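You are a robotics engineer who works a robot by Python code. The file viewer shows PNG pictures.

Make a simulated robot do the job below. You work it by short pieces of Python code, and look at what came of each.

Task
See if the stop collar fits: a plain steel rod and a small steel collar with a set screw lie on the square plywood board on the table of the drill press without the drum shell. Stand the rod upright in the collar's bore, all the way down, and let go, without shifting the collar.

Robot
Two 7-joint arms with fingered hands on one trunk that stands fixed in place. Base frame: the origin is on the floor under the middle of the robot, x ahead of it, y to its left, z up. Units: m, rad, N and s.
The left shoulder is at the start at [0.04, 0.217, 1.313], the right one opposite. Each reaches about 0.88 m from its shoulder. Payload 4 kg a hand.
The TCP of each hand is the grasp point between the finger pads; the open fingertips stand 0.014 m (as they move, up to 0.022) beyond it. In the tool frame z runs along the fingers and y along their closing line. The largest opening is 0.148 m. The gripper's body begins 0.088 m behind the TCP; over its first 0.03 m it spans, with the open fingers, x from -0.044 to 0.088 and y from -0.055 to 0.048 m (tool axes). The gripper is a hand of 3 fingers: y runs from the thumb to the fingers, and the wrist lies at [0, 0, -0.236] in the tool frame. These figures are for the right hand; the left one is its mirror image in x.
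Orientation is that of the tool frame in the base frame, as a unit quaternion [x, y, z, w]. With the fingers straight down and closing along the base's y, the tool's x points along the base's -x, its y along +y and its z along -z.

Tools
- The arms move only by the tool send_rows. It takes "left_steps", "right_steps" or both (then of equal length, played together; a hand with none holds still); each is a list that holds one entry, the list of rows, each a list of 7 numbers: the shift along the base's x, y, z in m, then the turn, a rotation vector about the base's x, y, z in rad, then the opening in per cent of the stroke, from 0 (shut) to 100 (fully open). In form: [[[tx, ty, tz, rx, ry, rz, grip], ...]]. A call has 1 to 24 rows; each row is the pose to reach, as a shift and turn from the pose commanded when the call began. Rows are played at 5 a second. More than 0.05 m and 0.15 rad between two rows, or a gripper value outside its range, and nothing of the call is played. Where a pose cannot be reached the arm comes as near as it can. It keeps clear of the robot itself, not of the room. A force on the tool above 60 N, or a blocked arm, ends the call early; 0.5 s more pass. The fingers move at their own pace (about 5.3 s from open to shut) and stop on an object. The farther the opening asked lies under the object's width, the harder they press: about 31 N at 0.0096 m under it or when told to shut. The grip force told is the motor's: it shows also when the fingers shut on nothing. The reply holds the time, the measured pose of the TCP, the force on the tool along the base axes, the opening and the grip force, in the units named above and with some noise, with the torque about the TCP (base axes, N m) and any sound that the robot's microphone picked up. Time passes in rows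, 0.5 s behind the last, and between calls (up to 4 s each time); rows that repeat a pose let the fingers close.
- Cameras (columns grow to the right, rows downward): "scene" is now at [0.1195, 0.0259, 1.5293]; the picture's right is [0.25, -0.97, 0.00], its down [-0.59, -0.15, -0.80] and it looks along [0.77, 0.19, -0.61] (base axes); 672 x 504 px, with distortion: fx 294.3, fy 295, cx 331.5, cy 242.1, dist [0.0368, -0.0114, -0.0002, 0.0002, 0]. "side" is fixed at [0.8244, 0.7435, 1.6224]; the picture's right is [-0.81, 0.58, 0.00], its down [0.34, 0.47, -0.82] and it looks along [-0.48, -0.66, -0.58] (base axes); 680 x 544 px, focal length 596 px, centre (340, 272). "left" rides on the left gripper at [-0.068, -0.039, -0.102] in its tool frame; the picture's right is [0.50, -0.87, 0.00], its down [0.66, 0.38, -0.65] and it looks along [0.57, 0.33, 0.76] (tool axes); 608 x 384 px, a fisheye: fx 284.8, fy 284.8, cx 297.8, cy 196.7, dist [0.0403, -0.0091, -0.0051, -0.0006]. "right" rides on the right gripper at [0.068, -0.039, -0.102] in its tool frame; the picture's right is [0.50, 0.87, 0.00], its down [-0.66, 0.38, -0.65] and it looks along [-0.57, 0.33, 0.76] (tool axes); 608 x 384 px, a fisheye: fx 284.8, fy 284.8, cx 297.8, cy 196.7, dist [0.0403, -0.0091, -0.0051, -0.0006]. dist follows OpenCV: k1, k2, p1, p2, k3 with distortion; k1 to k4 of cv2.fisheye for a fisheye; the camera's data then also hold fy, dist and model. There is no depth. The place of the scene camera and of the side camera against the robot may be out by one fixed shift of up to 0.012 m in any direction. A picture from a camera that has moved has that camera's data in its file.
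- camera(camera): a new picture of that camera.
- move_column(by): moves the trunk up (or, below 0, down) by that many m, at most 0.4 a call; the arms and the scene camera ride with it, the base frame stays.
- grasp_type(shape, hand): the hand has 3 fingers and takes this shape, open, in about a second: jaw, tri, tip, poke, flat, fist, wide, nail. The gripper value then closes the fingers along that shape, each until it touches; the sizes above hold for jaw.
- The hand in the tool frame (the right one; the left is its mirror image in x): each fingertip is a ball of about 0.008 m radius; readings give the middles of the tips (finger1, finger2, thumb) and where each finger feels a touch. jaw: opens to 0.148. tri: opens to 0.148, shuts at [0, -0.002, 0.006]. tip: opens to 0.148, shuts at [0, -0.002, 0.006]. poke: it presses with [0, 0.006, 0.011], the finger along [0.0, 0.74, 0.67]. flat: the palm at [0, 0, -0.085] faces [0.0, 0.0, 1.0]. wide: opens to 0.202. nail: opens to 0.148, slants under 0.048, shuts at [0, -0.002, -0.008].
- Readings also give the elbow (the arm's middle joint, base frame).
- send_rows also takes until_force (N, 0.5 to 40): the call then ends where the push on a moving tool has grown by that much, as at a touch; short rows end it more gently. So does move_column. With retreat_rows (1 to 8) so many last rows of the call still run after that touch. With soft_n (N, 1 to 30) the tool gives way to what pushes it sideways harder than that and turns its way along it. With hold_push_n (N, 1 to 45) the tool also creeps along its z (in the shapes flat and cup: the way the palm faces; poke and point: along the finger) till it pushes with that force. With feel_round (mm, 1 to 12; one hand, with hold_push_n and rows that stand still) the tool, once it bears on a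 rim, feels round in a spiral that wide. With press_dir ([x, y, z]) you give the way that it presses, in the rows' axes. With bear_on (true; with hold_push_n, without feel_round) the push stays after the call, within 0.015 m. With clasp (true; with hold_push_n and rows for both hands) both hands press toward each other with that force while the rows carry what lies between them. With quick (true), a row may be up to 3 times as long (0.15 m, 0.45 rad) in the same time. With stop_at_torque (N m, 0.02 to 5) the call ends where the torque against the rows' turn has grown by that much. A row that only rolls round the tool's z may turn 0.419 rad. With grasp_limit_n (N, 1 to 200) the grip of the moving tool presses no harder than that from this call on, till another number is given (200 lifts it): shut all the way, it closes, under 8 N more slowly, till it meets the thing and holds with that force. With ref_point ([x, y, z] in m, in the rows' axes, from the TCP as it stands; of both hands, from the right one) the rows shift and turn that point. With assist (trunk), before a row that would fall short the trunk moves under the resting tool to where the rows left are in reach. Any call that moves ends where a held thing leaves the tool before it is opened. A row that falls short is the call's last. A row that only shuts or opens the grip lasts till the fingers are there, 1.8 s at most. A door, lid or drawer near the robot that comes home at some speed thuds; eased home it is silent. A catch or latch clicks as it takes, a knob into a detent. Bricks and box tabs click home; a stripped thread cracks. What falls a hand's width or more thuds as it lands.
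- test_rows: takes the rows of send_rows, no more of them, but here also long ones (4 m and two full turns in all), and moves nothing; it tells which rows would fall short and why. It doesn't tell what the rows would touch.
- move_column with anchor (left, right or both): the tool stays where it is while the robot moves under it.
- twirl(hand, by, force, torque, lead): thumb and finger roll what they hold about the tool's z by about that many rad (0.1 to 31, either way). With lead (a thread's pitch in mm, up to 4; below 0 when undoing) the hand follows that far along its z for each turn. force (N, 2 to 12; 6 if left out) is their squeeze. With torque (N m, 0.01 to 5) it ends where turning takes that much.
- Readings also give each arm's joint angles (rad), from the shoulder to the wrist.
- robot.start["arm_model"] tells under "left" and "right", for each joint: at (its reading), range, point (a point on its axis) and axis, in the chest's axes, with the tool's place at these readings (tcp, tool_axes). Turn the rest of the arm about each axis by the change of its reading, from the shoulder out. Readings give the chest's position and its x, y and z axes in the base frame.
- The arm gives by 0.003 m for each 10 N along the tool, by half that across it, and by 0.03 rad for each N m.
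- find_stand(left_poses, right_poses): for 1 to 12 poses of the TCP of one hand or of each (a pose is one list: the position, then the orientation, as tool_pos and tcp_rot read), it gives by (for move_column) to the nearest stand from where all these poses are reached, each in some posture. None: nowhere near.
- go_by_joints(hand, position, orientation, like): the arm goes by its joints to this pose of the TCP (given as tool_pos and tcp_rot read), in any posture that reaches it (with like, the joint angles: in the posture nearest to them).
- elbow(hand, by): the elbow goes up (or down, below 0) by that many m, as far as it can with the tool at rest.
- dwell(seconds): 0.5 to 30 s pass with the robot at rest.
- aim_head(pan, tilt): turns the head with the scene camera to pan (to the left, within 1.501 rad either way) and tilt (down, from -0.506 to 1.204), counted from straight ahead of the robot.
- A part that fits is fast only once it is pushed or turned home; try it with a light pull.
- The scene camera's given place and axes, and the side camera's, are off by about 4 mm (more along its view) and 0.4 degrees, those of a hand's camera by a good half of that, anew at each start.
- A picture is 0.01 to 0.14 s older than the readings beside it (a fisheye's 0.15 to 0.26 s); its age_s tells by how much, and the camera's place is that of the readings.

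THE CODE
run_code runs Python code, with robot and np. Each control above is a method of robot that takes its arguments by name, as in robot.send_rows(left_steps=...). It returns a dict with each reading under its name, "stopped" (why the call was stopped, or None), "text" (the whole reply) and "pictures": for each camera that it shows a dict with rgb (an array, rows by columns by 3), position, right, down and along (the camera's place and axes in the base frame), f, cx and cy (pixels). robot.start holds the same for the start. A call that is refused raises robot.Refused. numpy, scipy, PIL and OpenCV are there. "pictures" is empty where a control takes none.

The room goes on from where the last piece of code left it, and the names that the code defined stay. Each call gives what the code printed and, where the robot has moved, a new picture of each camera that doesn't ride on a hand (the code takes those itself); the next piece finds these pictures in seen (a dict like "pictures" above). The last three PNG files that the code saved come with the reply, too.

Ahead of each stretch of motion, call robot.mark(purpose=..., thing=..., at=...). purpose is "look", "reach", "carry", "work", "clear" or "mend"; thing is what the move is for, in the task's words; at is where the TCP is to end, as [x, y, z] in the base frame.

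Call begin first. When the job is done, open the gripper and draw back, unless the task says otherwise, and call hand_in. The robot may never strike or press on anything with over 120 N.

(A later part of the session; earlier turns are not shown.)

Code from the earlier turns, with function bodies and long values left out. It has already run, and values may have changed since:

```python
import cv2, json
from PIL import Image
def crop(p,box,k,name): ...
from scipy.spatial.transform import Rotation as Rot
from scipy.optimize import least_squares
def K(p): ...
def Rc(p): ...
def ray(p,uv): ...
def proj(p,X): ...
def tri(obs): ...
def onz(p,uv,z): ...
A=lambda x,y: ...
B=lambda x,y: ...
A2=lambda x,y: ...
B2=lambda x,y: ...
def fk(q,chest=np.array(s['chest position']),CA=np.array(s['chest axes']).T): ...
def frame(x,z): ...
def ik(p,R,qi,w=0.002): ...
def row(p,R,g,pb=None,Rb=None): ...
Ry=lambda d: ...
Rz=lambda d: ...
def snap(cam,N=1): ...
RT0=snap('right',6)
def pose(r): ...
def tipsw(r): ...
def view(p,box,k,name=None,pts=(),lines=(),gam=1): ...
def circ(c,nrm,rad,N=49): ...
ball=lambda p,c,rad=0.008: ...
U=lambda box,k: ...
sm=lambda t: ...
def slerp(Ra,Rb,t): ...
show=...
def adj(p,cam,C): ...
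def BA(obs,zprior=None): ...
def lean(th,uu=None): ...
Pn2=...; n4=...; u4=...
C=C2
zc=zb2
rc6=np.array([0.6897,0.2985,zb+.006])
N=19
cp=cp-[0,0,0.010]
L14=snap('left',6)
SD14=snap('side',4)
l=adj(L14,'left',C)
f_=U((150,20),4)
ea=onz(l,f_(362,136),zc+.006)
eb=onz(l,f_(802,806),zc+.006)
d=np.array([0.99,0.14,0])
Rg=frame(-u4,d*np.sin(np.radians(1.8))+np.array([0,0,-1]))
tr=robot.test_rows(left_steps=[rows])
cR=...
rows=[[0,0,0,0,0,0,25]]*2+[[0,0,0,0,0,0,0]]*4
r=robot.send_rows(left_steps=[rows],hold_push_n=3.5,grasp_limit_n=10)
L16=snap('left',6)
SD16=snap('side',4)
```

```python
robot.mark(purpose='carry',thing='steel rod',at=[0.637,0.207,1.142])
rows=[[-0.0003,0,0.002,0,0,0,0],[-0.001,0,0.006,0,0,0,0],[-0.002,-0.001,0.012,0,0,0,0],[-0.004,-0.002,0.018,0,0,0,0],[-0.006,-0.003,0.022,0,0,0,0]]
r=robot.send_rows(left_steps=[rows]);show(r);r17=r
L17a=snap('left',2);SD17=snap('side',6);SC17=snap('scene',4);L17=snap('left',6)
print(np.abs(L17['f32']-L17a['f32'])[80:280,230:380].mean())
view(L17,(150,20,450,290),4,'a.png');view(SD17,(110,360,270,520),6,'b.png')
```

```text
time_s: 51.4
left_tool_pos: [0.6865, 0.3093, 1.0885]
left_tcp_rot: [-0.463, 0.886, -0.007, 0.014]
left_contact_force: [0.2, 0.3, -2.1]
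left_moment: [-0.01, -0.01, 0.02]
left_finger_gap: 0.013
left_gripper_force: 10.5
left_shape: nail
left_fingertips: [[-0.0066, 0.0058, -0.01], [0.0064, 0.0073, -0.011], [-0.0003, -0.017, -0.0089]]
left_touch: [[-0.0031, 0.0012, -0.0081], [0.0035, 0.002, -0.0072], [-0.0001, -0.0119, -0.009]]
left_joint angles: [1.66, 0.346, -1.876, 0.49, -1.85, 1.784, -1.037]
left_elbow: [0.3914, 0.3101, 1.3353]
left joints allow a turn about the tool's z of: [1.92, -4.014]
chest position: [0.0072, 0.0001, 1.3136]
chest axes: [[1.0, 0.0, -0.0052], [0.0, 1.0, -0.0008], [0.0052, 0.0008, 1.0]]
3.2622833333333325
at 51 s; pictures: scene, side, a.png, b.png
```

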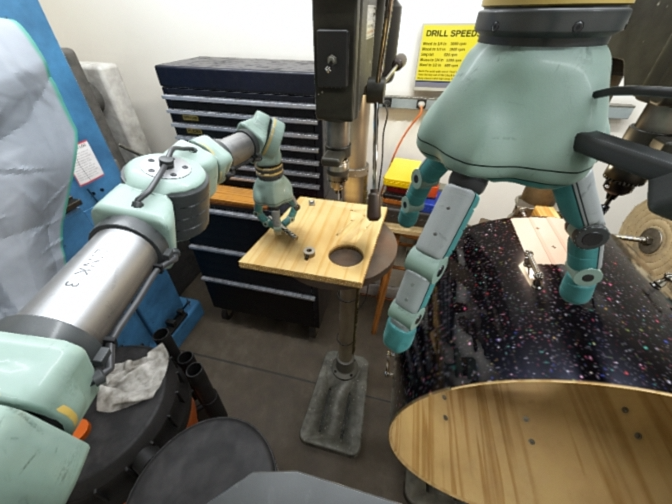

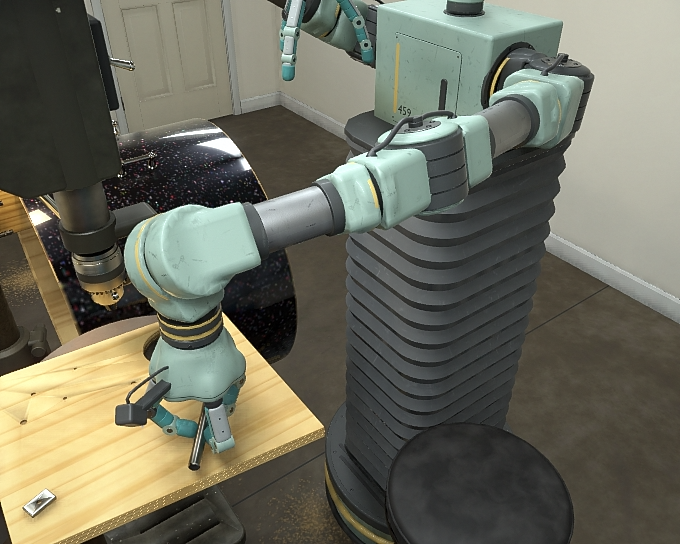

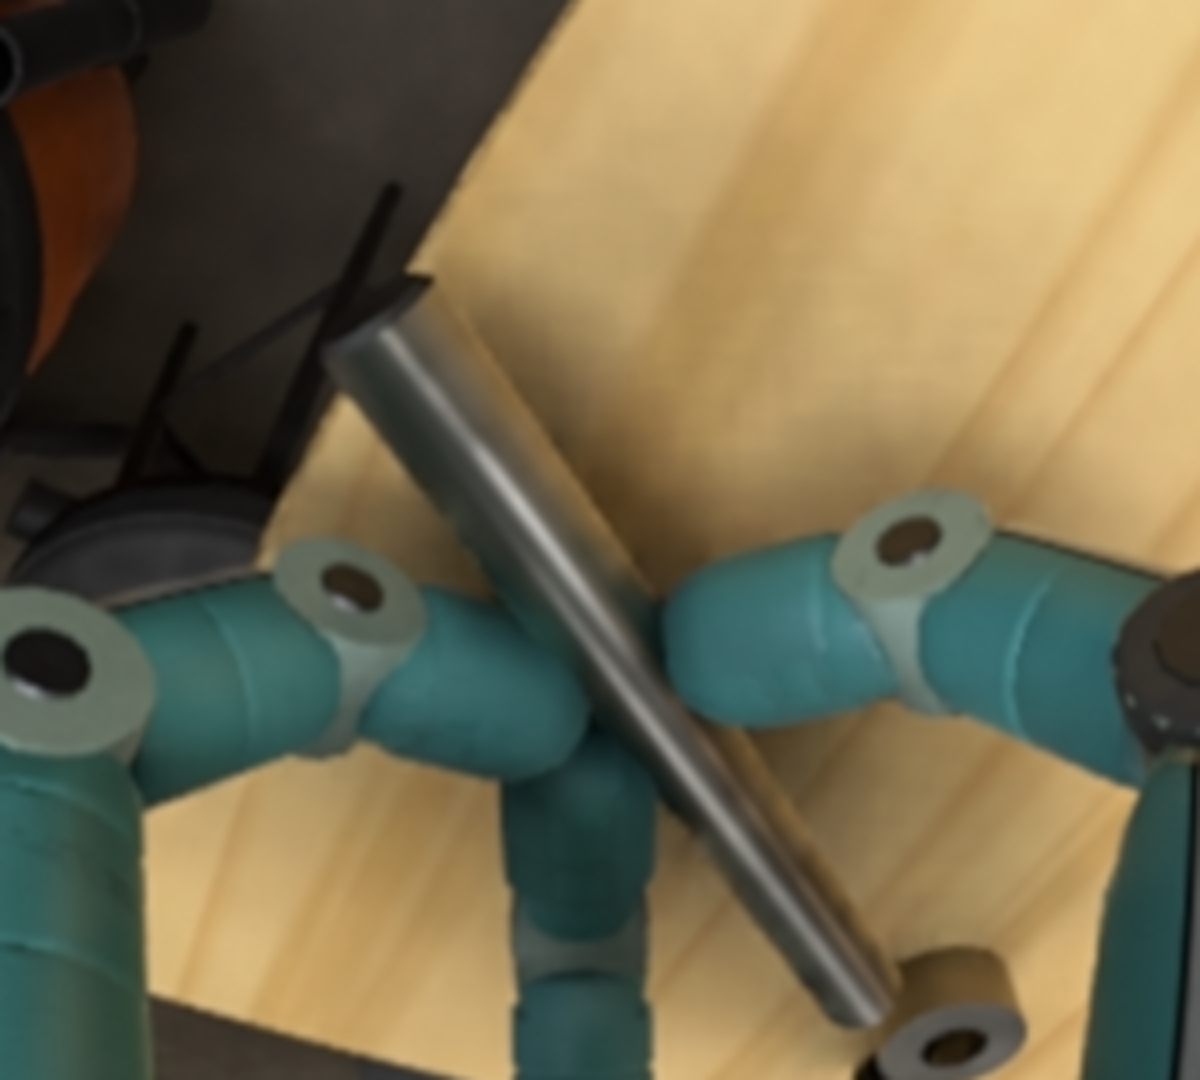

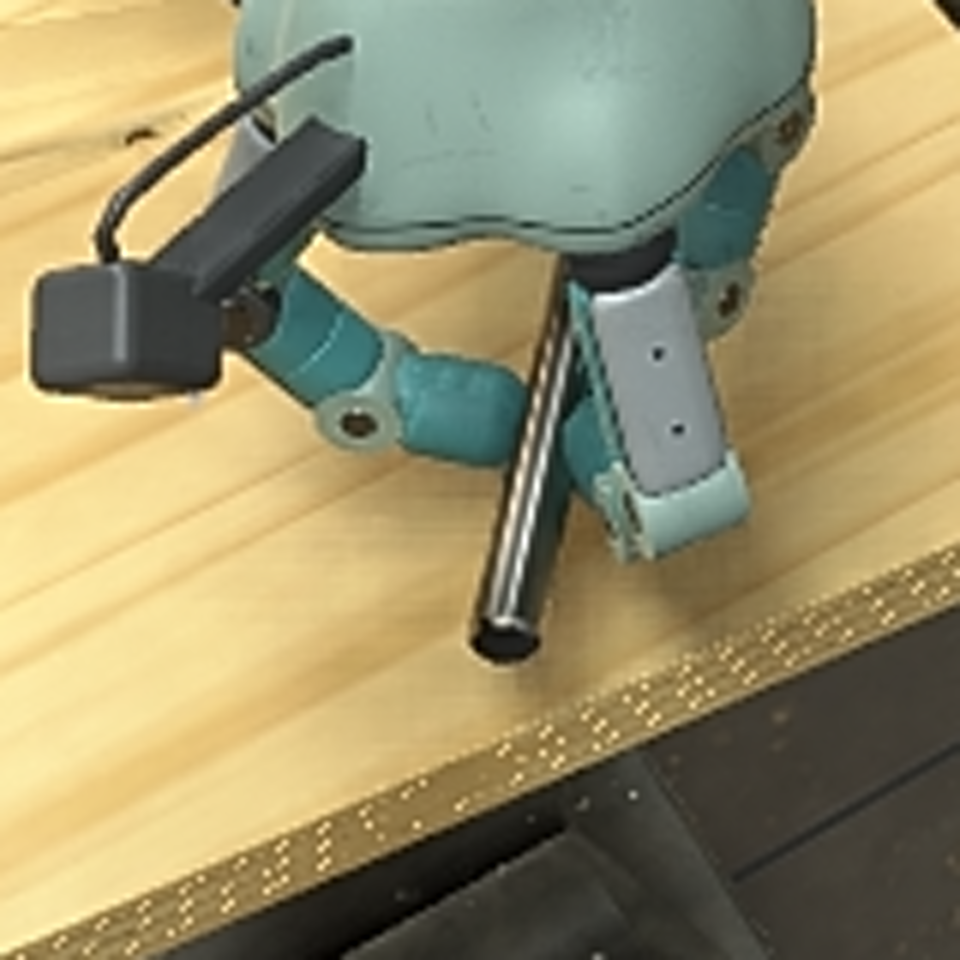

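```python
def cmdpos(r):
    t=robot.test_rows(left_steps=[[[0,0,0,0,0,0,0]]])['text'];W=np.array(json.loads(t.split('(base frame): ')[1].split('\n')[0]));return W-tipsw(r)
print(cmdpos(r17))
cp=pose(r17)[0];col=np.array([0.6283,0.2079,1.083]);low_t=np.array([0.072,-0.005,-0.0075])
def plan(adeg,N=24,pw=1.0):
    a=np.radians(adeg);Ri=frame([0,0,-1],[np.cos(a),np.sin(a),0]);pi=col+[0,0,0.010]-Ri.apply(low_t);out=[]
    for i in range(1,N+1):
        s_=i/N;t=0.7*sm(s_)+0.3*s_;R_=slerp(cR,Ri,t);p=cp+(pi-cp)*t**pw
        z0=(cp+cR.apply(low_t))[2];zl=z0+(col[2]+.010-z0)*t+0.014*np.sin(np.pi*t);p[2]=zl-R_.apply(low_t)[2];out.append((p,R_))
    return out
for adeg in (-5,-17,-30,-45):
    pl=plan(adeg);rows=[row(p,R_,0,cp,cR) for p,R_ in pl]
    print(adeg,max((pl[i+1][1]*pl[i][1].inv()).magnitude() for i in range(23)),robot.test_rows(left_steps=[rows])['text'].split('\n')[0])
    q=np.array(r17['left_joint angles'])
    for i,(p,R_) in enumerate(pl):
        q,e=ik(p-[0.004,0,0],R_,q)
        if i%3==2: print('  ',q.round(2),round(e,4),fk(q)[2][3].round(2),(p+R_.apply([-0.078,-0.045,-0.11])).round(3))
```

```text
[[ 0.0008 -0.001   0.0005]
 [ 0.0005 -0.0022  0.0008]
 [ 0.0007 -0.0018  0.0002]]
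-5 0.10098968203180234 left hand would fall short: row 15, 16, 17, 18, 19, 20, 21, 22, 23, 24 (row 15: joint 3, 5 at its end (1 is at the shoulder); short by 0.006 m and 0.105 rad; another posture of the arm reaches the last pose; with assist the robot looks for a place from which the rows are in reach)
   [ 1.7   0.47 -1.85  0.83 -1.92  1.65 -0.81] 0.0 [0.38 0.36 1.35] [0.751 0.331 1.219]
   [ 1.75  0.59 -1.85  1.21 -2.08  1.51 -0.55] 0.0 [0.36 0.4  1.36] [0.726 0.304 1.248]
   [ 1.79  0.68 -1.87  1.55 -2.34  1.42 -0.32] 0.0 [0.34 0.42 1.37] [0.689 0.271 1.275]
   [ 1.8   0.74 -1.92  1.82 -2.7   1.4  -0.14] 0.0 [0.32 0.44 1.37] [0.645 0.238 1.291]
   [ 2.16  0.51 -2.55  1.95 -2.84  1.1   0.47] 0.0183 [0.33 0.38 1.48] [0.6   0.211 1.291]
   [ 2.19  0.48 -2.55  1.96 -2.84  1.1   0.38] 0.0626 [0.32 0.37 1.49] [0.563 0.192 1.276]
   [ 0.42 -0.38  0.51  1.99 -2.84  1.06 -2.73] 0.0404 [0.21 0.09 1.01] [0.536 0.182 1.257]
   [ 0.41 -0.38  0.49  2.01 -2.84  1.07 -2.77] 0.0205 [0.2  0.09 1.01] [0.523 0.177 1.243]
-17 0.10663901839562204 left hand would fall short: row 15, 16, 17, 18, 19, 20, 21, 22, 23, 24 (row 15: joint 5 at its end (1 is at the shoulder); short by 0.009 m and 0.14 rad; another posture of the arm reaches the last pose; with assist the robot looks for a place from which the rows are in reach)
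   [ 1.7   0.48 -1.84  0.84 -1.92  1.64 -0.81] 0.0 [0.38 0.36 1.35] [0.751 0.331 1.219]
   [ 1.74  0.61 -1.83  1.23 -2.07  1.48 -0.57] 0.0 [0.35 0.4  1.36] [0.725 0.305 1.247]
   [ 1.76  0.72 -1.83  1.57 -2.32  1.36 -0.37] 0.0 [0.33 0.44 1.36] [0.686 0.274 1.275]
   [ 1.75  0.81 -1.84  1.83 -2.67  1.28 -0.2 ] 0.0 [0.31 0.46 1.35] [0.641 0.245 1.291]
   [ 1.88  0.84 -2.07  1.95 -2.84  1.06 -0.03] 0.0209 [0.3  0.47 1.38] [0.595 0.223 1.291]
   [ 0.59  0.68 -0.36  1.97 -2.84  1.07 -1.32] 0.0392 [0.23 0.44 1.09] [0.557 0.209 1.276]
   [ 0.38  0.15  0.12  2.   -2.84  1.09 -2.1 ] 0.0166 [0.2  0.27 0.99] [0.532 0.202 1.257]
   [ 0.37  0.05  0.17  2.01 -2.82  1.07 -2.27] 0.0 [0.2  0.24 0.98] [0.519 0.2   1.243]
-30 0.11349256951833957 left hand would fall short: row 15, 16, 17, 18, 19, 20, 21, 22, 23, 24 (row 15: joint 5 at its end (1 is at the shoulder); short by 0.004 m and 0.07 rad; another posture of the arm reaches the last pose; with assist the robot looks for a place from which the rows are in reach)
   [ 1.69  0.49 -1.84  0.85 -1.91  1.63 -0.82] 0.0 [0.37 0.36 1.35] [0.751 0.332 1.219]
   [ 1.73  0.64 -1.8   1.24 -2.05  1.45 -0.6 ] 0.0 [0.35 0.41 1.36] [0.724 0.307 1.246]
   [ 1.73  0.77 -1.78  1.58 -2.28  1.29 -0.43] 0.0 [0.32 0.45 1.35] [0.684 0.278 1.274]
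   [ 1.69  0.88 -1.76  1.83 -2.59  1.13 -0.29] 0.0 [0.29 0.48 1.34] [0.638 0.254 1.29 ]
   [ 1.27  0.97 -1.29  1.95 -2.84  1.05 -0.53] 0.0067 [0.26 0.5  1.25] [0.592 0.236 1.29 ]
   [ 0.56  0.62 -0.31  1.99 -2.84  1.07 -1.4 ] 0.0035 [0.22 0.42 1.07] [0.555 0.228 1.276]
   [ 0.48  0.65 -0.32  1.95 -2.65  0.73 -1.53] 0.0 [0.2  0.43 1.06] [0.531 0.225 1.257]
   [ 0.47  0.7  -0.39  1.89 -2.46  0.48 -1.62] 0.0 [0.19 0.44 1.07] [0.52  0.225 1.243]
-45 0.12216216153202385 every row is in reach
   [ 1.69  0.5  -1.83  0.86 -1.9   1.62 -0.83] 0.0 [0.37 0.37 1.35] [0.751 0.332 1.218]
   [ 1.71  0.66 -1.77  1.25 -2.02  1.42 -0.65] 0.0 [0.34 0.42 1.35] [0.723 0.309 1.245]
   [ 1.69  0.81 -1.73  1.57 -2.21  1.21 -0.52] 0.0 [0.31 0.46 1.34] [0.683 0.284 1.272]
   [ 1.62  0.94 -1.68  1.8  -2.43  0.95 -0.45] 0.0 [0.28 0.49 1.32] [0.636 0.264 1.289]
   [ 1.47  1.04 -1.6   1.89 -2.66  0.64 -0.4 ] 0.0 [0.25 0.52 1.29] [0.592 0.253 1.289]
   [ 1.23  1.07 -1.41  1.86 -2.84  0.3  -0.39] 0.0 [0.23 0.52 1.25] [0.558 0.249 1.275]
   [ 1.04  1.04 -1.24  1.76 -2.84 -0.01 -0.49] 0.0 [0.23 0.52 1.22] [0.537 0.25  1.256]
   [ 0.98  1.01 -1.2   1.68 -2.84 -0.21 -0.51] 0.0 [0.23 0.51 1.2 ] [0.528 0.252 1.243]
at 51 s; pictures: scene, side
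```

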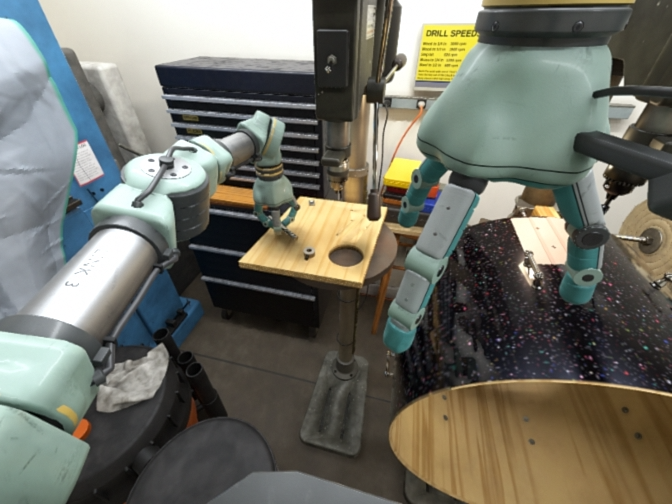

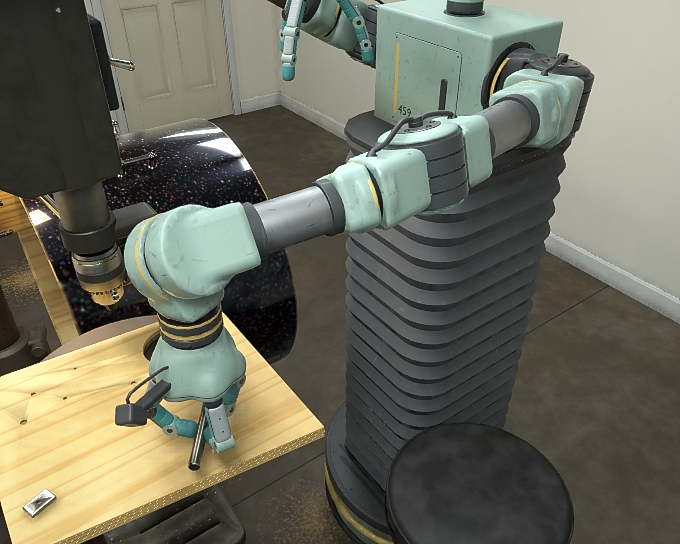

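```python
psi0=np.degrees(np.arctan2(u4[1],u4[0]))
def Rpp(psi,ph):
    d=np.array([np.cos(np.radians(psi)),np.sin(np.radians(psi)),0]);s_,c__=np.sin(np.radians(ph)),np.cos(np.radians(ph))
    return frame(-d*c__+np.array([0,0,-s_]),d*s_+np.array([0,0,-c__]))
E0=(cR*Rpp(psi0,0).inv()).as_rotvec()
def plan2(adeg,ky,kp,pw,N=24):
    Ri=Rpp(adeg,90);pi=col+[0,0,0.010]-Ri.apply(low_t);out=[]
    for i in range(1,N+1):
        s_=i/N;t=0.7*sm(s_)+0.3*s_
        R_=Rot.from_rotvec(E0*(1-t))*Rpp(psi0+(adeg-psi0)*(1-(1-t)**ky),90*t**kp);p=cp+(pi-cp)*t**pw
        z0=(cp+cR.apply(low_t))[2];zl=z0+(col[2]+.010-z0)*t+0.014*np.sin(np.pi*t);p[2]=zl-R_.apply(low_t)[2];out.append((p,R_))
    return out
for adeg in (-15,-22,-30,-60):
  for ky,kp,pw in [(1.5,1,1),(2,1,1),(2,1,2),(2,1,3),(1.5,1,3),(2.5,1.2,2)]:
    pl=plan2(adeg,ky,kp,pw);rows=[row(p,R_,0,cp,cR) for p,R_ in pl]
    q=np.array(r17['left_joint angles']);Q=[]
    for i,(p,R_) in enumerate(pl):
        q,e=ik(p-[0.004,0,0],R_,q,0.02);Q.append(q)
    Q=np.array(Q)
    print(adeg,ky,kp,pw,round(max((pl[i+1][1]*pl[i][1].inv()).magnitude() for i in range(23)),3),robot.test_rows(left_steps=[rows])['text'].split('\n')[0][:110],Q[-1].round(2),Q[:,4].min().round(2))
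# sight lines
def segs():
    out=[]
    for an in (30,150,-90):
        d=np.array([np.cos(np.radians(an)),np.sin(np.radians(an)),0]);k=0.005 if an==-90 else 0
        P=[d*.033+[0,0,-.088],d*(.05+k)+[0,0,-.036],d*(.029+k)+[0,0,-.014],d*(.009+k)+[0,0,-.01]]
        for a,b in zip(P,P[1:]): out+=list(np.linspace(a,b,10))
    return np.array(out)
SG=segs()
for adeg in (-10,-15,-22,-30,-45,-60):
    Ri=Rpp(adeg,90);o=[]
    for cam in (SD17,SC17,RT0):
        d=Ri.inv().apply(cam['position']-col);d/=np.linalg.norm(d)
        o.append([round(1000*np.linalg.norm(np.cross(SG-(low_t+[dx,0,0]),d),axis=1).min()-10) for dx in (0.01,0,-0.01)])
    print(adeg,o)
```

```text
-15 1.5 1 1 0.116 left hand would fall short: row 15, 16, 17, 18, 19, 20, 21, 22, 23, 24 (row 15: joint 5 at its end (1 is at th [ 0.35  0.11  0.1   2.01 -2.84  0.99 -2.15] -2.84
-15 2 1 1 0.12 left hand would fall short: row 16, 17, 18, 19, 20, 21, 22, 23, 24 (row 16: joint 5 at its end (1 is at the sh [ 0.35  0.12  0.1   2.01 -2.84  0.98 -2.14] -2.84
-15 2 1 2 0.12 left hand would fall short: row 16, 17, 18, 19, 20, 21, 22, 23, 24 (row 16: joint 5 at its end (1 is at the sh [ 0.35  0.13  0.08  2.01 -2.84  0.97 -2.12] -2.84
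-15 2 1 3 0.12 left hand would fall short: row 16, 17, 18, 19, 20, 21, 22, 23, 24 (row 16: joint 5 at its end (1 is at the sh [ 0.35  0.15  0.07  2.01 -2.84  0.96 -2.1 ] -2.84
-15 1.5 1 3 0.116 left hand would fall short: row 16, 17, 18, 19, 20, 21, 22, 23, 24 (row 16: joint 5 at its end (1 is at the sh [ 0.35  0.13  0.08  2.01 -2.84  0.97 -2.12] -2.84
-15 2.5 1.2 2 0.121 left hand would fall short: row 17, 18, 19, 20, 21, 22, 23, 24 (row 17: joint 5 at its end (1 is at the should [ 0.35  0.15  0.07  2.01 -2.84  0.95 -2.09] -2.84
-22 1.5 1 1 0.121 left hand would fall short: row 15, 16, 17, 18, 19, 20, 21, 22, 23, 24 (row 15: joint 5 at its end (1 is at th [ 0.41  0.57 -0.29  1.98 -2.83  0.66 -1.5 ] -2.84
-22 2 1 1 0.127 left hand would fall short: row 18 (row 18: joint 5 at its end (1 is at the shoulder); short by 0.007 m and 0. [ 0.41  0.58 -0.31  1.97 -2.84  0.65 -1.47] -2.84
-22 2 1 2 0.127 every row is in reach [ 0.42  0.59 -0.31  1.97 -2.84  0.64 -1.46] -2.84
-22 2 1 3 0.127 every row is in reach [ 0.42  0.6  -0.32  1.97 -2.84  0.64 -1.45] -2.84
-22 1.5 1 3 0.121 left hand would fall short: row 16, 17, 18, 19, 20, 21, 22, 23, 24 (row 16: joint 5 at its end (1 is at the sh [ 0.42  0.59 -0.31  1.97 -2.84  0.64 -1.46] -2.84
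-22 2.5 1.2 2 0.129 every row is in reach [ 0.42  0.59 -0.32  1.97 -2.84  0.64 -1.46] -2.84
-30 1.5 1 1 0.128 every row is in reach [ 0.6   0.86 -0.67  1.89 -2.84  0.32 -1.01] -2.84
-30 2 1 1 0.135 every row is in reach [ 0.6   0.87 -0.68  1.89 -2.84  0.32 -1.  ] -2.84
-30 2 1 2 0.135 every row is in reach [ 0.61  0.87 -0.68  1.89 -2.84  0.32 -1.  ] -2.84
-30 2 1 3 0.135 every row is in reach [ 0.61  0.87 -0.68  1.89 -2.84  0.32 -1.  ] -2.84
-30 1.5 1 3 0.128 every row is in reach [ 0.61  0.87 -0.68  1.89 -2.84  0.32 -1.  ] -2.84
-30 2.5 1.2 2 0.139 every row is in reach [ 0.61  0.87 -0.68  1.89 -2.84  0.32 -1.  ] -2.84
-60 1.5 1 1 0.155 every row is in reach [ 0.68  0.71 -0.41  1.44 -1.28  0.99 -2.98] -2.24
-60 2 1 1 0.168 every row is in reach [ 0.67  0.7  -0.4   1.44 -1.3   1.   -2.98] -2.09
-60 2 1 2 0.168 every row is in reach [ 0.67  0.69 -0.38  1.44 -1.32  1.02 -2.98] -2.05
-60 2 1 3 0.168 every row is in reach [ 0.66  0.67 -0.36  1.43 -1.35  1.04 -2.98] -2.04
-60 1.5 1 3 0.155 every row is in reach [ 0.67  0.69 -0.39  1.44 -1.31  1.01 -2.98] -2.16
-60 2.5 1.2 2 0.178 every row is in reach [ 0.67  0.69 -0.39  1.44 -1.31  1.01 -2.98] -1.93
-10 [[19, 13, 7], [6, -1, -8], [14, 7, -1]]
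-15 [[17, 11, 6], [8, 2, -6], [16, 8, 0]]
-22 [[14, 9, 4], [12, 4, -3], [17, 9, 2]]
-30 [[10, 5, 1], [15, 7, -1], [18, 11, 3]]
-45 [[2, -2, -5], [17, 9, 2], [26, 20, 14]]
-60 [[-7, -9, -7], [24, 18, 12], [35, 28, 21]]
at 51 s; pictures: scene, side
```

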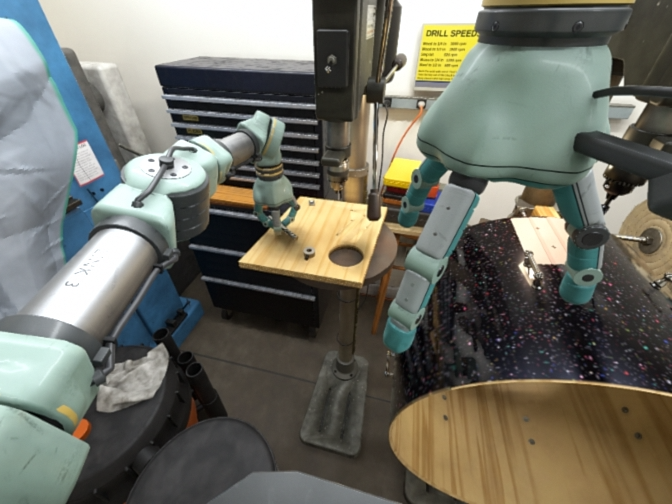

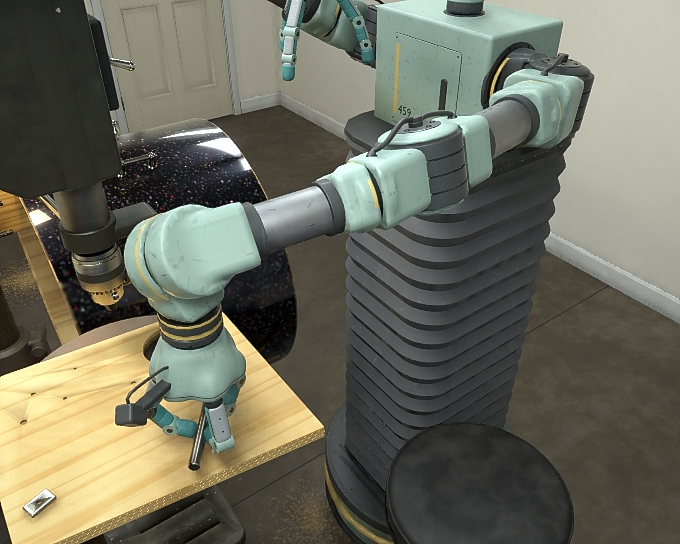

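```python
pl=plan2(-27,2,1.05,1.6);rows=[row(p,R_,0,cp,cR) for p,R_ in pl]
tr=robot.test_rows(left_steps=[rows]);print(tr['text'])
print([ (p+R_.apply([-0.078,-0.045,-0.11])).round(3).tolist() for p,R_ in pl[::3]])
if 'fall short' not in tr['text']:
    robot.mark(purpose='carry',thing='steel rod',at=(pl[-1][0]-[0,0,0.023]).tolist())
    r=robot.send_rows(left_steps=[rows]);show(r);r18=r
    if not r['stopped']: cp,cR=pl[-1]
    print(cp,(pose(r)[1]*cR.inv()).as_rotvec())
    SD18=snap('side',8);SC18=snap('scene',8);RT18=snap('right',10);L18=snap('left',10)
    view(L18,(180,60,450,330),4,'a.png');view(SD18,(160,250,290,400),7,'b.png')
    Image.fromarray(np.hstack([view(SC18,(285,190,335,270),12),view(RT18,(295,225,345,305),12)])).save('c.png')
```

```text
every row is in reach
left fingertips at the last pose, as now bent (base frame): [[0.632, 0.218, 1.172], [0.631, 0.219, 1.158], [0.622, 0.197, 1.165]]
[[0.765, 0.342, 1.205], [0.758, 0.31, 1.225], [0.73, 0.271, 1.253], [0.681, 0.242, 1.276], [0.627, 0.231, 1.288], [0.581, 0.23, 1.284], [0.548, 0.228, 1.268], [0.526, 0.222, 1.251]]
time_s: 57.4
left_tool_pos: [0.6395, 0.2073, 1.1656]
left_tcp_rot: [0.164, 0.687, -0.168, 0.687]
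left_contact_force: [0.9, 0.1, -1.7]
left_moment: [0.0, 0.01, 0.01]
left_finger_gap: 0.0129
left_gripper_force: 9.9
left_shape: nail
left_fingertips: [[-0.0059, 0.0059, -0.0101], [0.0064, 0.0073, -0.011], [-0.0003, -0.017, -0.0089]]
left_touch: [[-0.0037, 0.0016, -0.0085], [0.0051, 0.002, -0.0084], [0.0006, -0.0112, -0.0091]]
left_joint angles: [0.538, 0.784, -0.557, 1.925, -2.861, 0.438, -1.129]
left_elbow: [0.2012, 0.4628, 1.0945]
left joints allow a turn about the tool's z of: [1.92, -4.538]
chest position: [0.0058, 0.001, 1.3136]
chest axes: [[1.0, 0.0, -0.0042], [0.0, 1.0, -0.0012], [0.0042, 0.0012, 1.0]]
[0.6373 0.209  1.165 ] [-0.0055  0.0013 -0.0029]
at 57 s; pictures: scene, side, a.png, b.png, c.png
```

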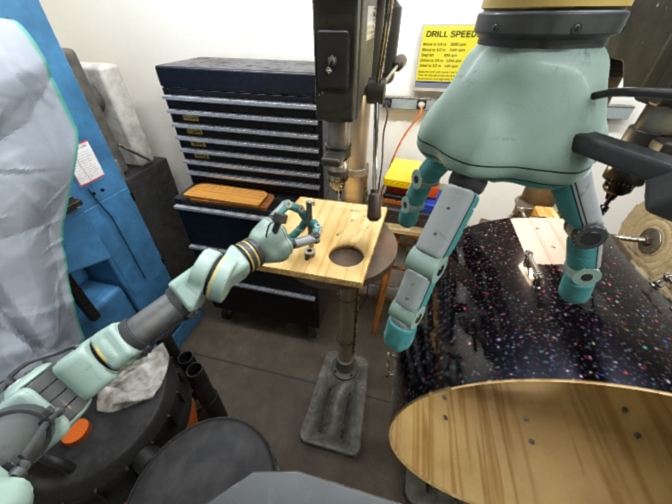

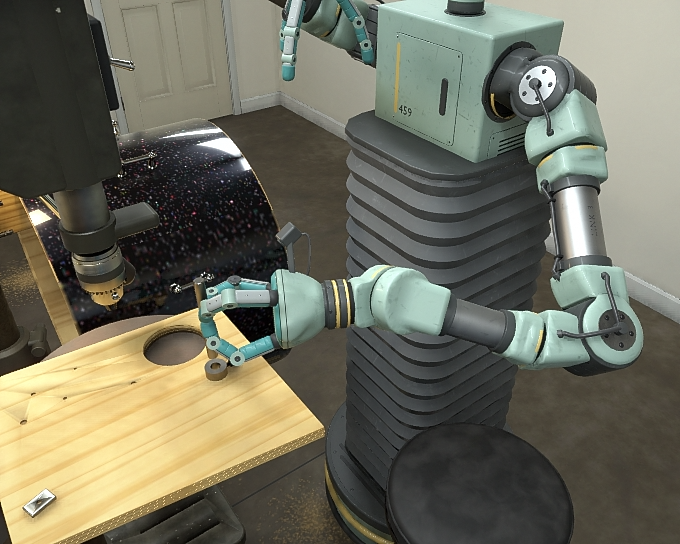

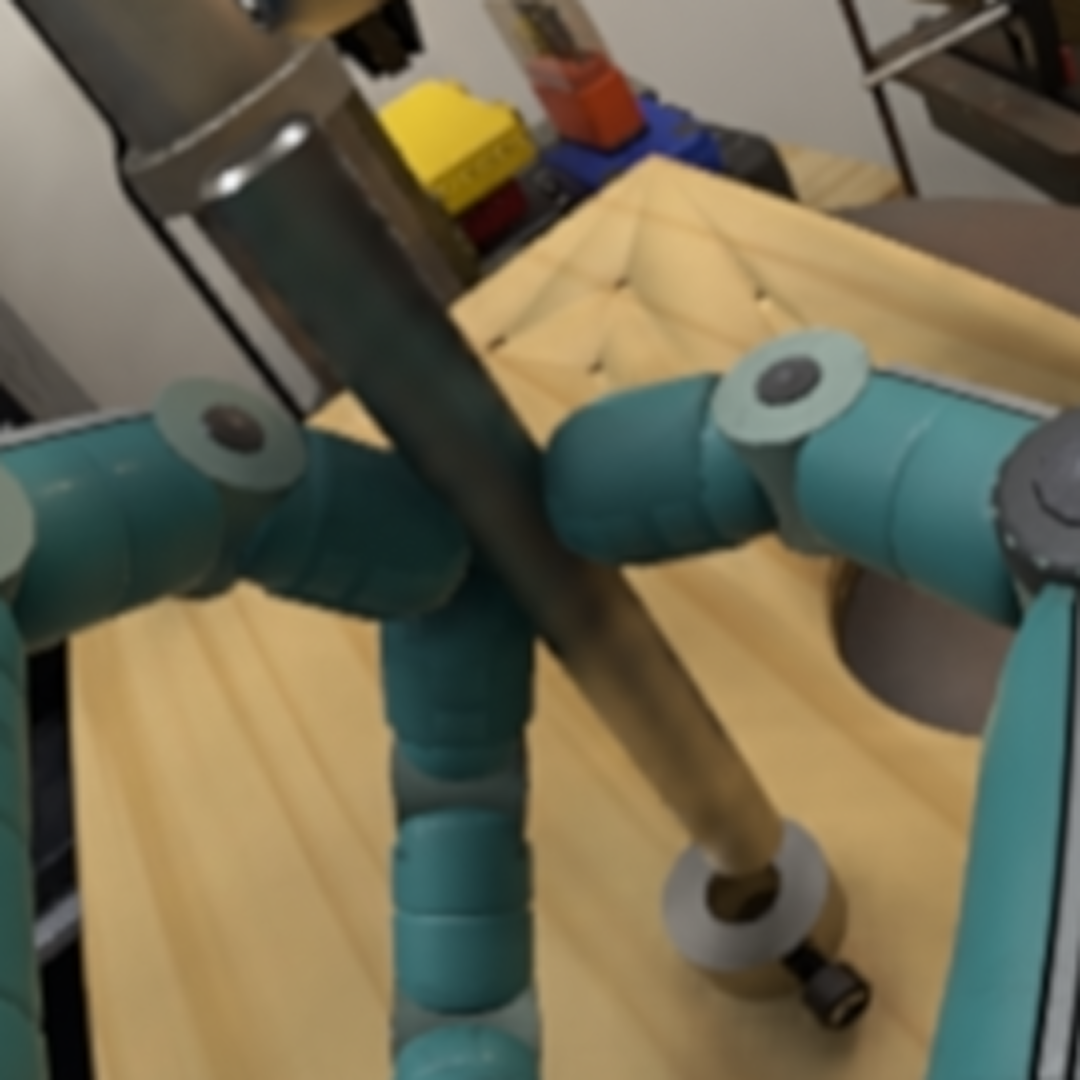

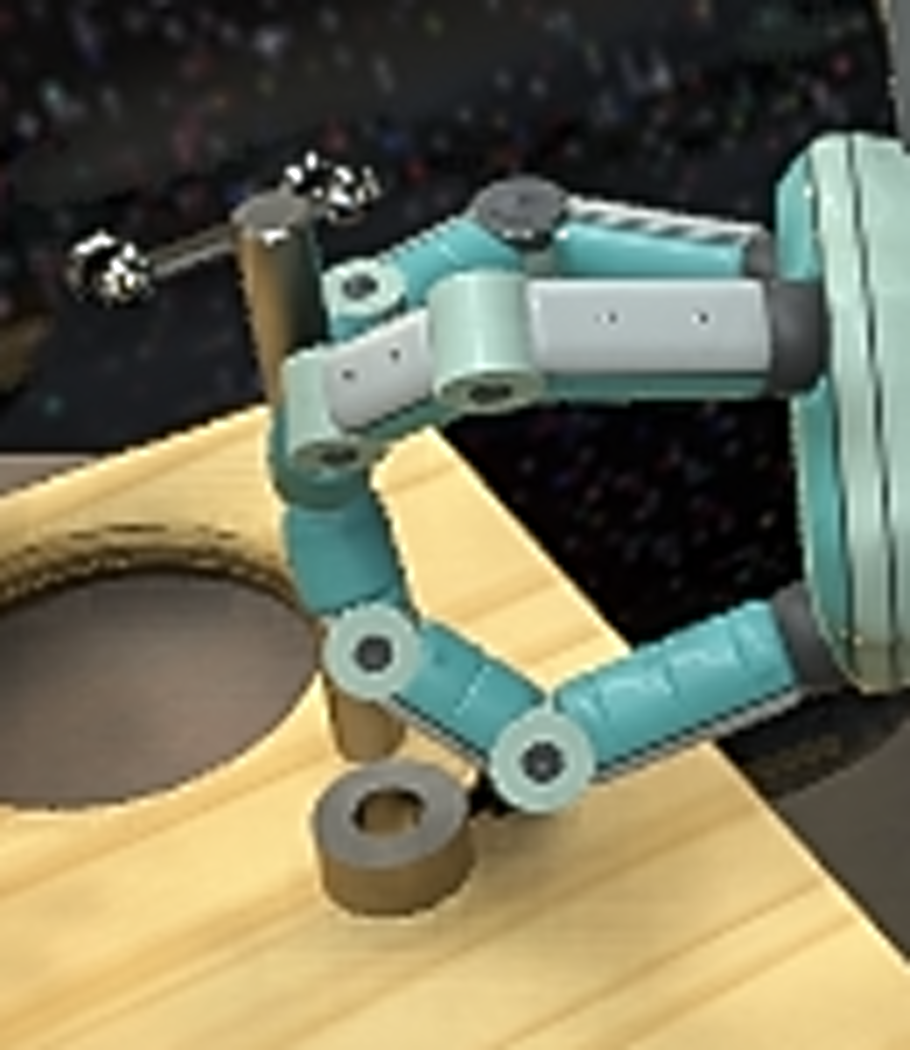

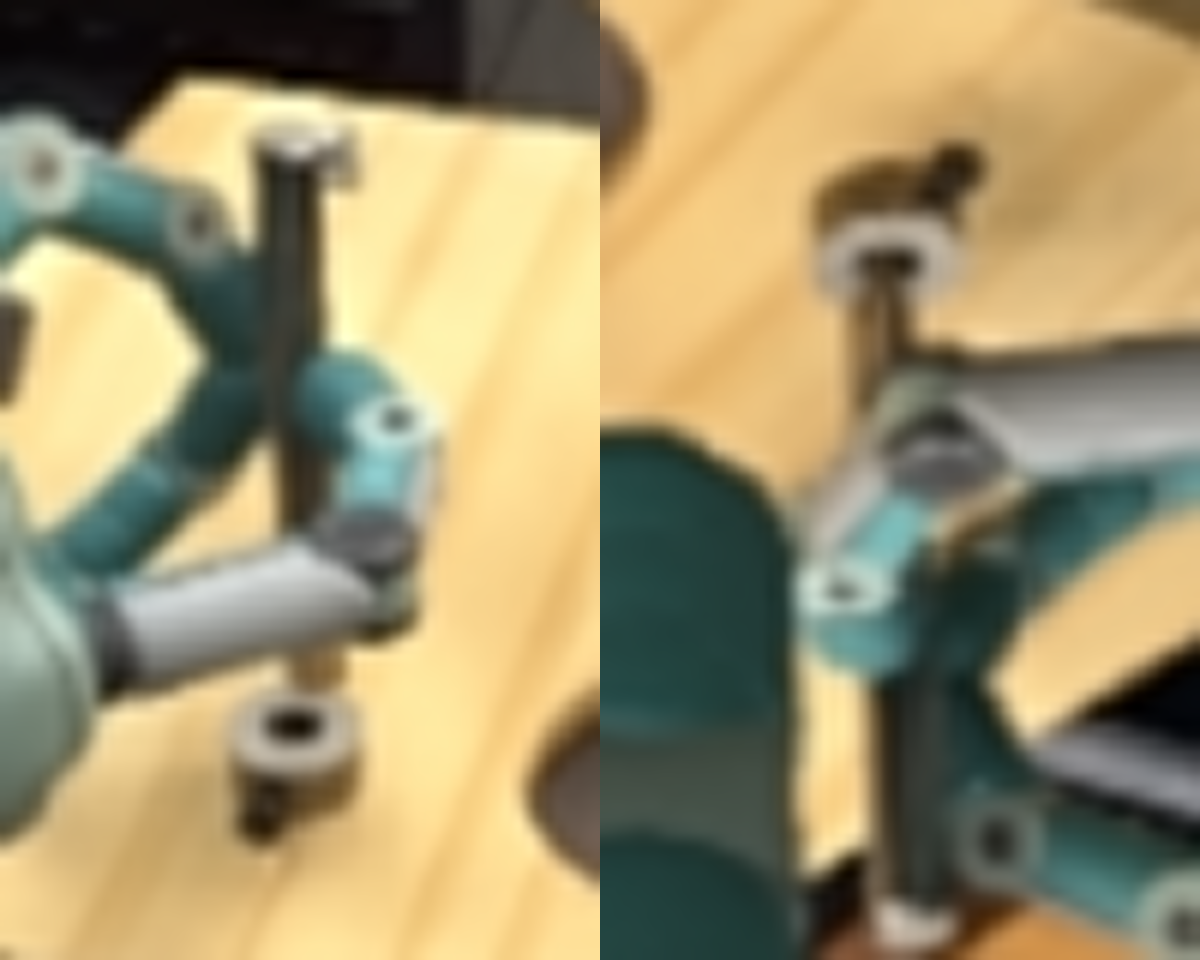

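```python
view(L18,(325,235,405,320),13,'a.png');view(SD18,(195,335,240,387),20,'b.png')
Image.fromarray(np.hstack([view(L18,(220,80,290,150),10,gam=0.6),view(SD18,(183,270,218,305),20,gam=0.7)])).save('c.png')
```

```text
at 57 s; pictures: a.png, b.png, c.png
```

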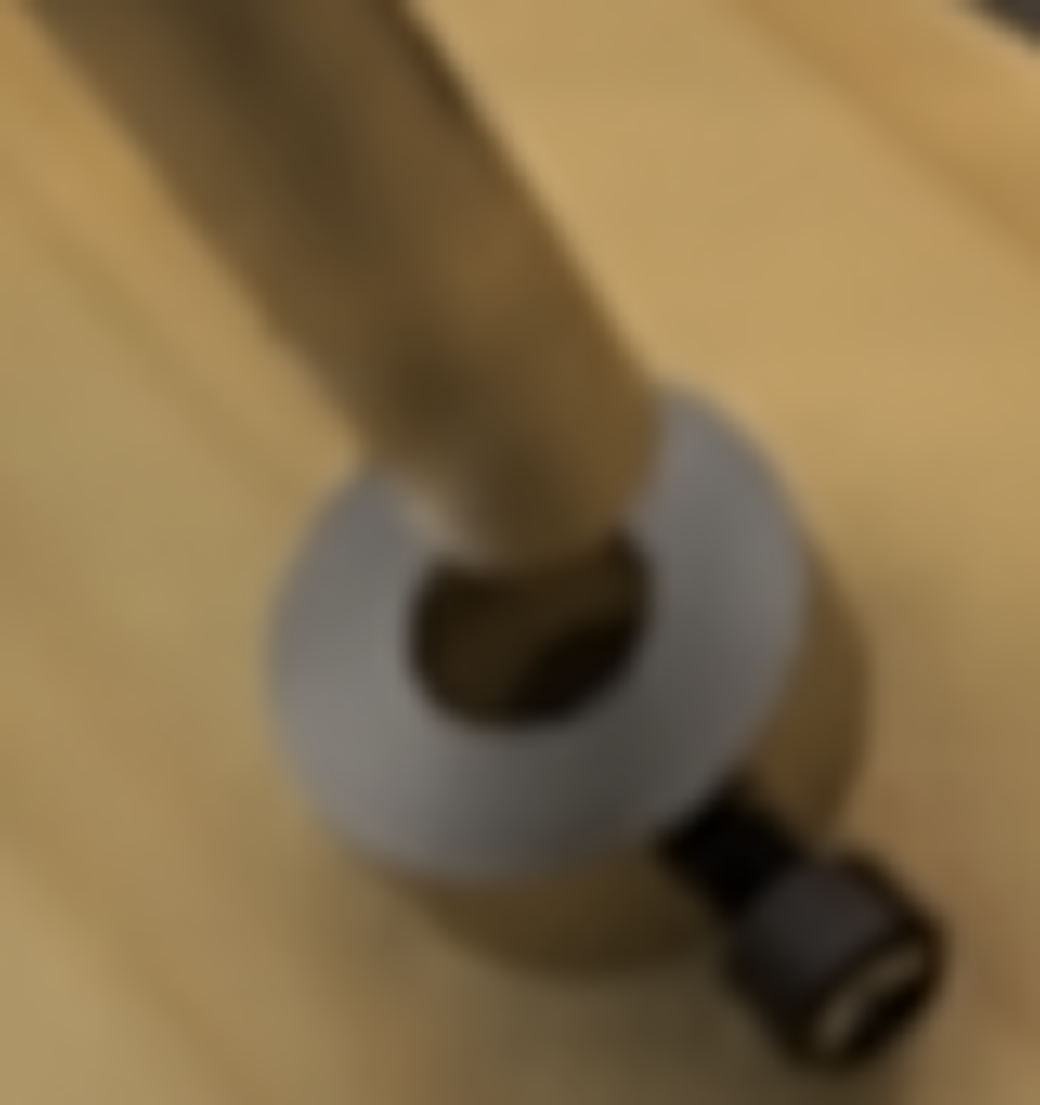

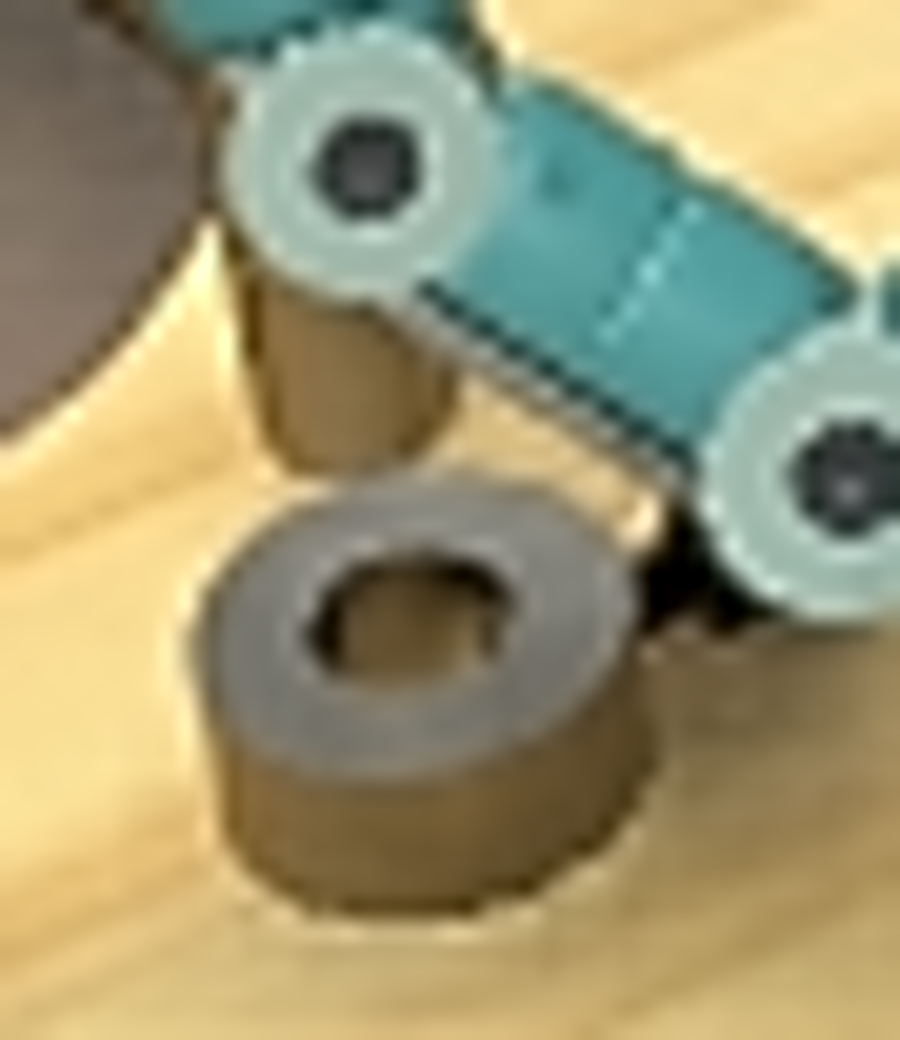

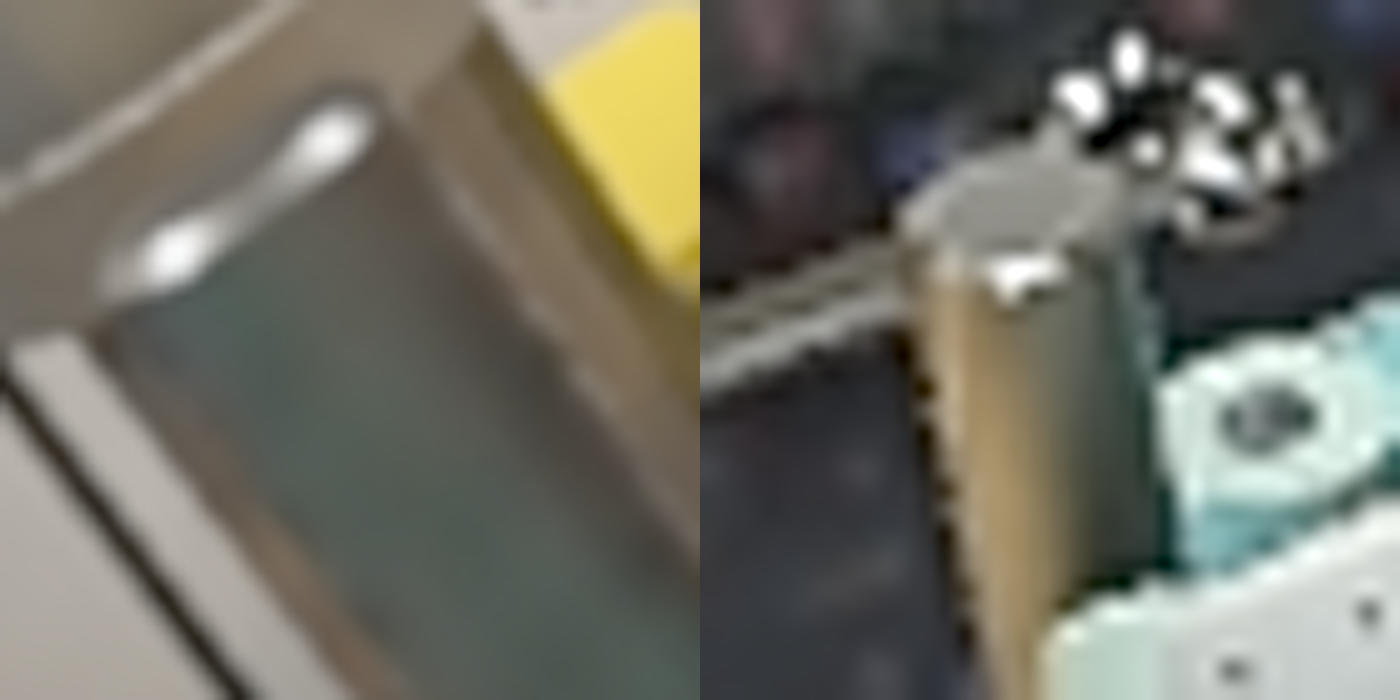

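```python
from scipy.ndimage import map_coordinates
def edges(p,uv,nr,w=2.0):
    ts=np.arange(-w-.5,w+.51,0.1);P=uv[:,None,:]+ts[None,:,None]*nr[:,None,:]
    v=np.stack([map_coordinates(p['f32'][...,c],[P[...,1],P[...,0]],order=3,mode='nearest') for c in range(3)],-1)
    g=np.linalg.norm(v[:,10:]-v[:,:-10],axis=-1);tt=ts[5:-5];i=g.argmax(1)
    ok=(i>0)&(i<len(tt)-1)&(g.max(1)>6)
    return uv+tt[i][:,None]*nr,ok
def normals(uv):
    t=np.gradient(uv,axis=0);t/=np.linalg.norm(t,axis=1)[:,None];return np.c_[-t[:,1],t[:,0]]
def arc(p,c,ax,rad,a0,a1,N):
    v=p['position']-c;v=v-ax*(v@ax);v/=np.linalg.norm(v);w=np.cross(ax,v);t=np.radians(np.linspace(a0,a1,N))[:,None]
    return c+rad*(np.cos(t)*v+np.sin(t)*w)
def sil(p,c,ax,rad,sg,h0,h1,N):
    v=p['position']-c;v=v-ax*(v@ax);d=np.linalg.norm(v);v/=d;w=np.cross(ax,v);cs=rad/d
    return c+rad*(cs*v+sg*np.sqrt(1-cs*cs)*w)+np.linspace(h0,h1,N)[:,None]*ax
def fit(model,x0,prior=None,ws=(2.5,1.5,1.2)):
    x=np.array(x0,float)
    for w in ws:
        M=[]
        for p,X in model(x):
            uv=proj(p,X);nr=normals(uv);e,ok=edges(p,uv,nr,w);M.append((e,nr,ok))
        def f(x):
            res=[((proj(p,X)-e)*nr).sum(1)[ok] for (p,X),(e,nr,ok) in zip(model(x),M)]
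            return np.concatenate(res+([prior(x)] if prior else []))
        so=least_squares(f,x,loss='soft_l1',f_scale=0.25,x_scale=1e-3);x=so.x
    return x,np.sqrt(np.mean(so.fun**2))
Z=np.array([0,0,1.]);colz=np.array([0.6283,0.2079,1.0826])
def fitcol(p,uv0,span=140,inner=110):
    c0=onz(p,uv0,colz[2])
    m=lambda x:[(p,arc(p,np.r_[x[:2],colz[2]],Z,x[2],-span,span,40)),(p,arc(p,np.r_[x[:2],colz[2]],Z,x[3],-inner,inner,24))]
    x,e=fit(m,[c0[0],c0[1],.0138,.0063]);return x,e,[X for _,X in m(x)]
lL=adj(L18,'left',C);lS=adj(SD18,'side',C)
xl,e,ml=fitcol(lL,U((325,235),13)(530,615),130,115);print(xl,e)
xs,e,ms=fitcol(lS,(215.4,365.6),170,175);print(xs,e)
print(tri([(lL,proj(lL,np.r_[xl[:2],colz[2]])),(lS,proj(lS,np.r_[xs[:2],colz[2]]))]))
a4=U((180,60),4)
for nm,uv in [('h5',(498,343)),('h4',(621,284)),('h3',(761,294)),('h2',(597,367))]: print(nm,proj(lL,Pn2[nm])-a4(*uv))
print('col',proj(lL,Pn2['col'])-proj(lL,np.r_[xl[:2],colz[2]]))
view(lL,(325,235,405,320),13,'a.png',lines=ml);view(lS,(195,335,240,387),20,'b.png',lines=ms)
```

```text
[0.6283 0.2068 0.0138 0.0061] 0.20162937743156695
[0.6282 0.2071 0.0142 0.0063] 0.2593819412982421
(array([0.6283, 0.2069, 1.0825]), [np.float64(0.00010745977949377468), np.float64(0.00010745977949376386)])
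h5 [-1.2863 -0.2165]
h4 [-0.4515 -0.8502]
h3 [ 0.1015 -0.5064]
h2 [-0.7109 -0.3626]
col [-0.9348  1.5193]
at 57 s; pictures: a.png, b.png
```

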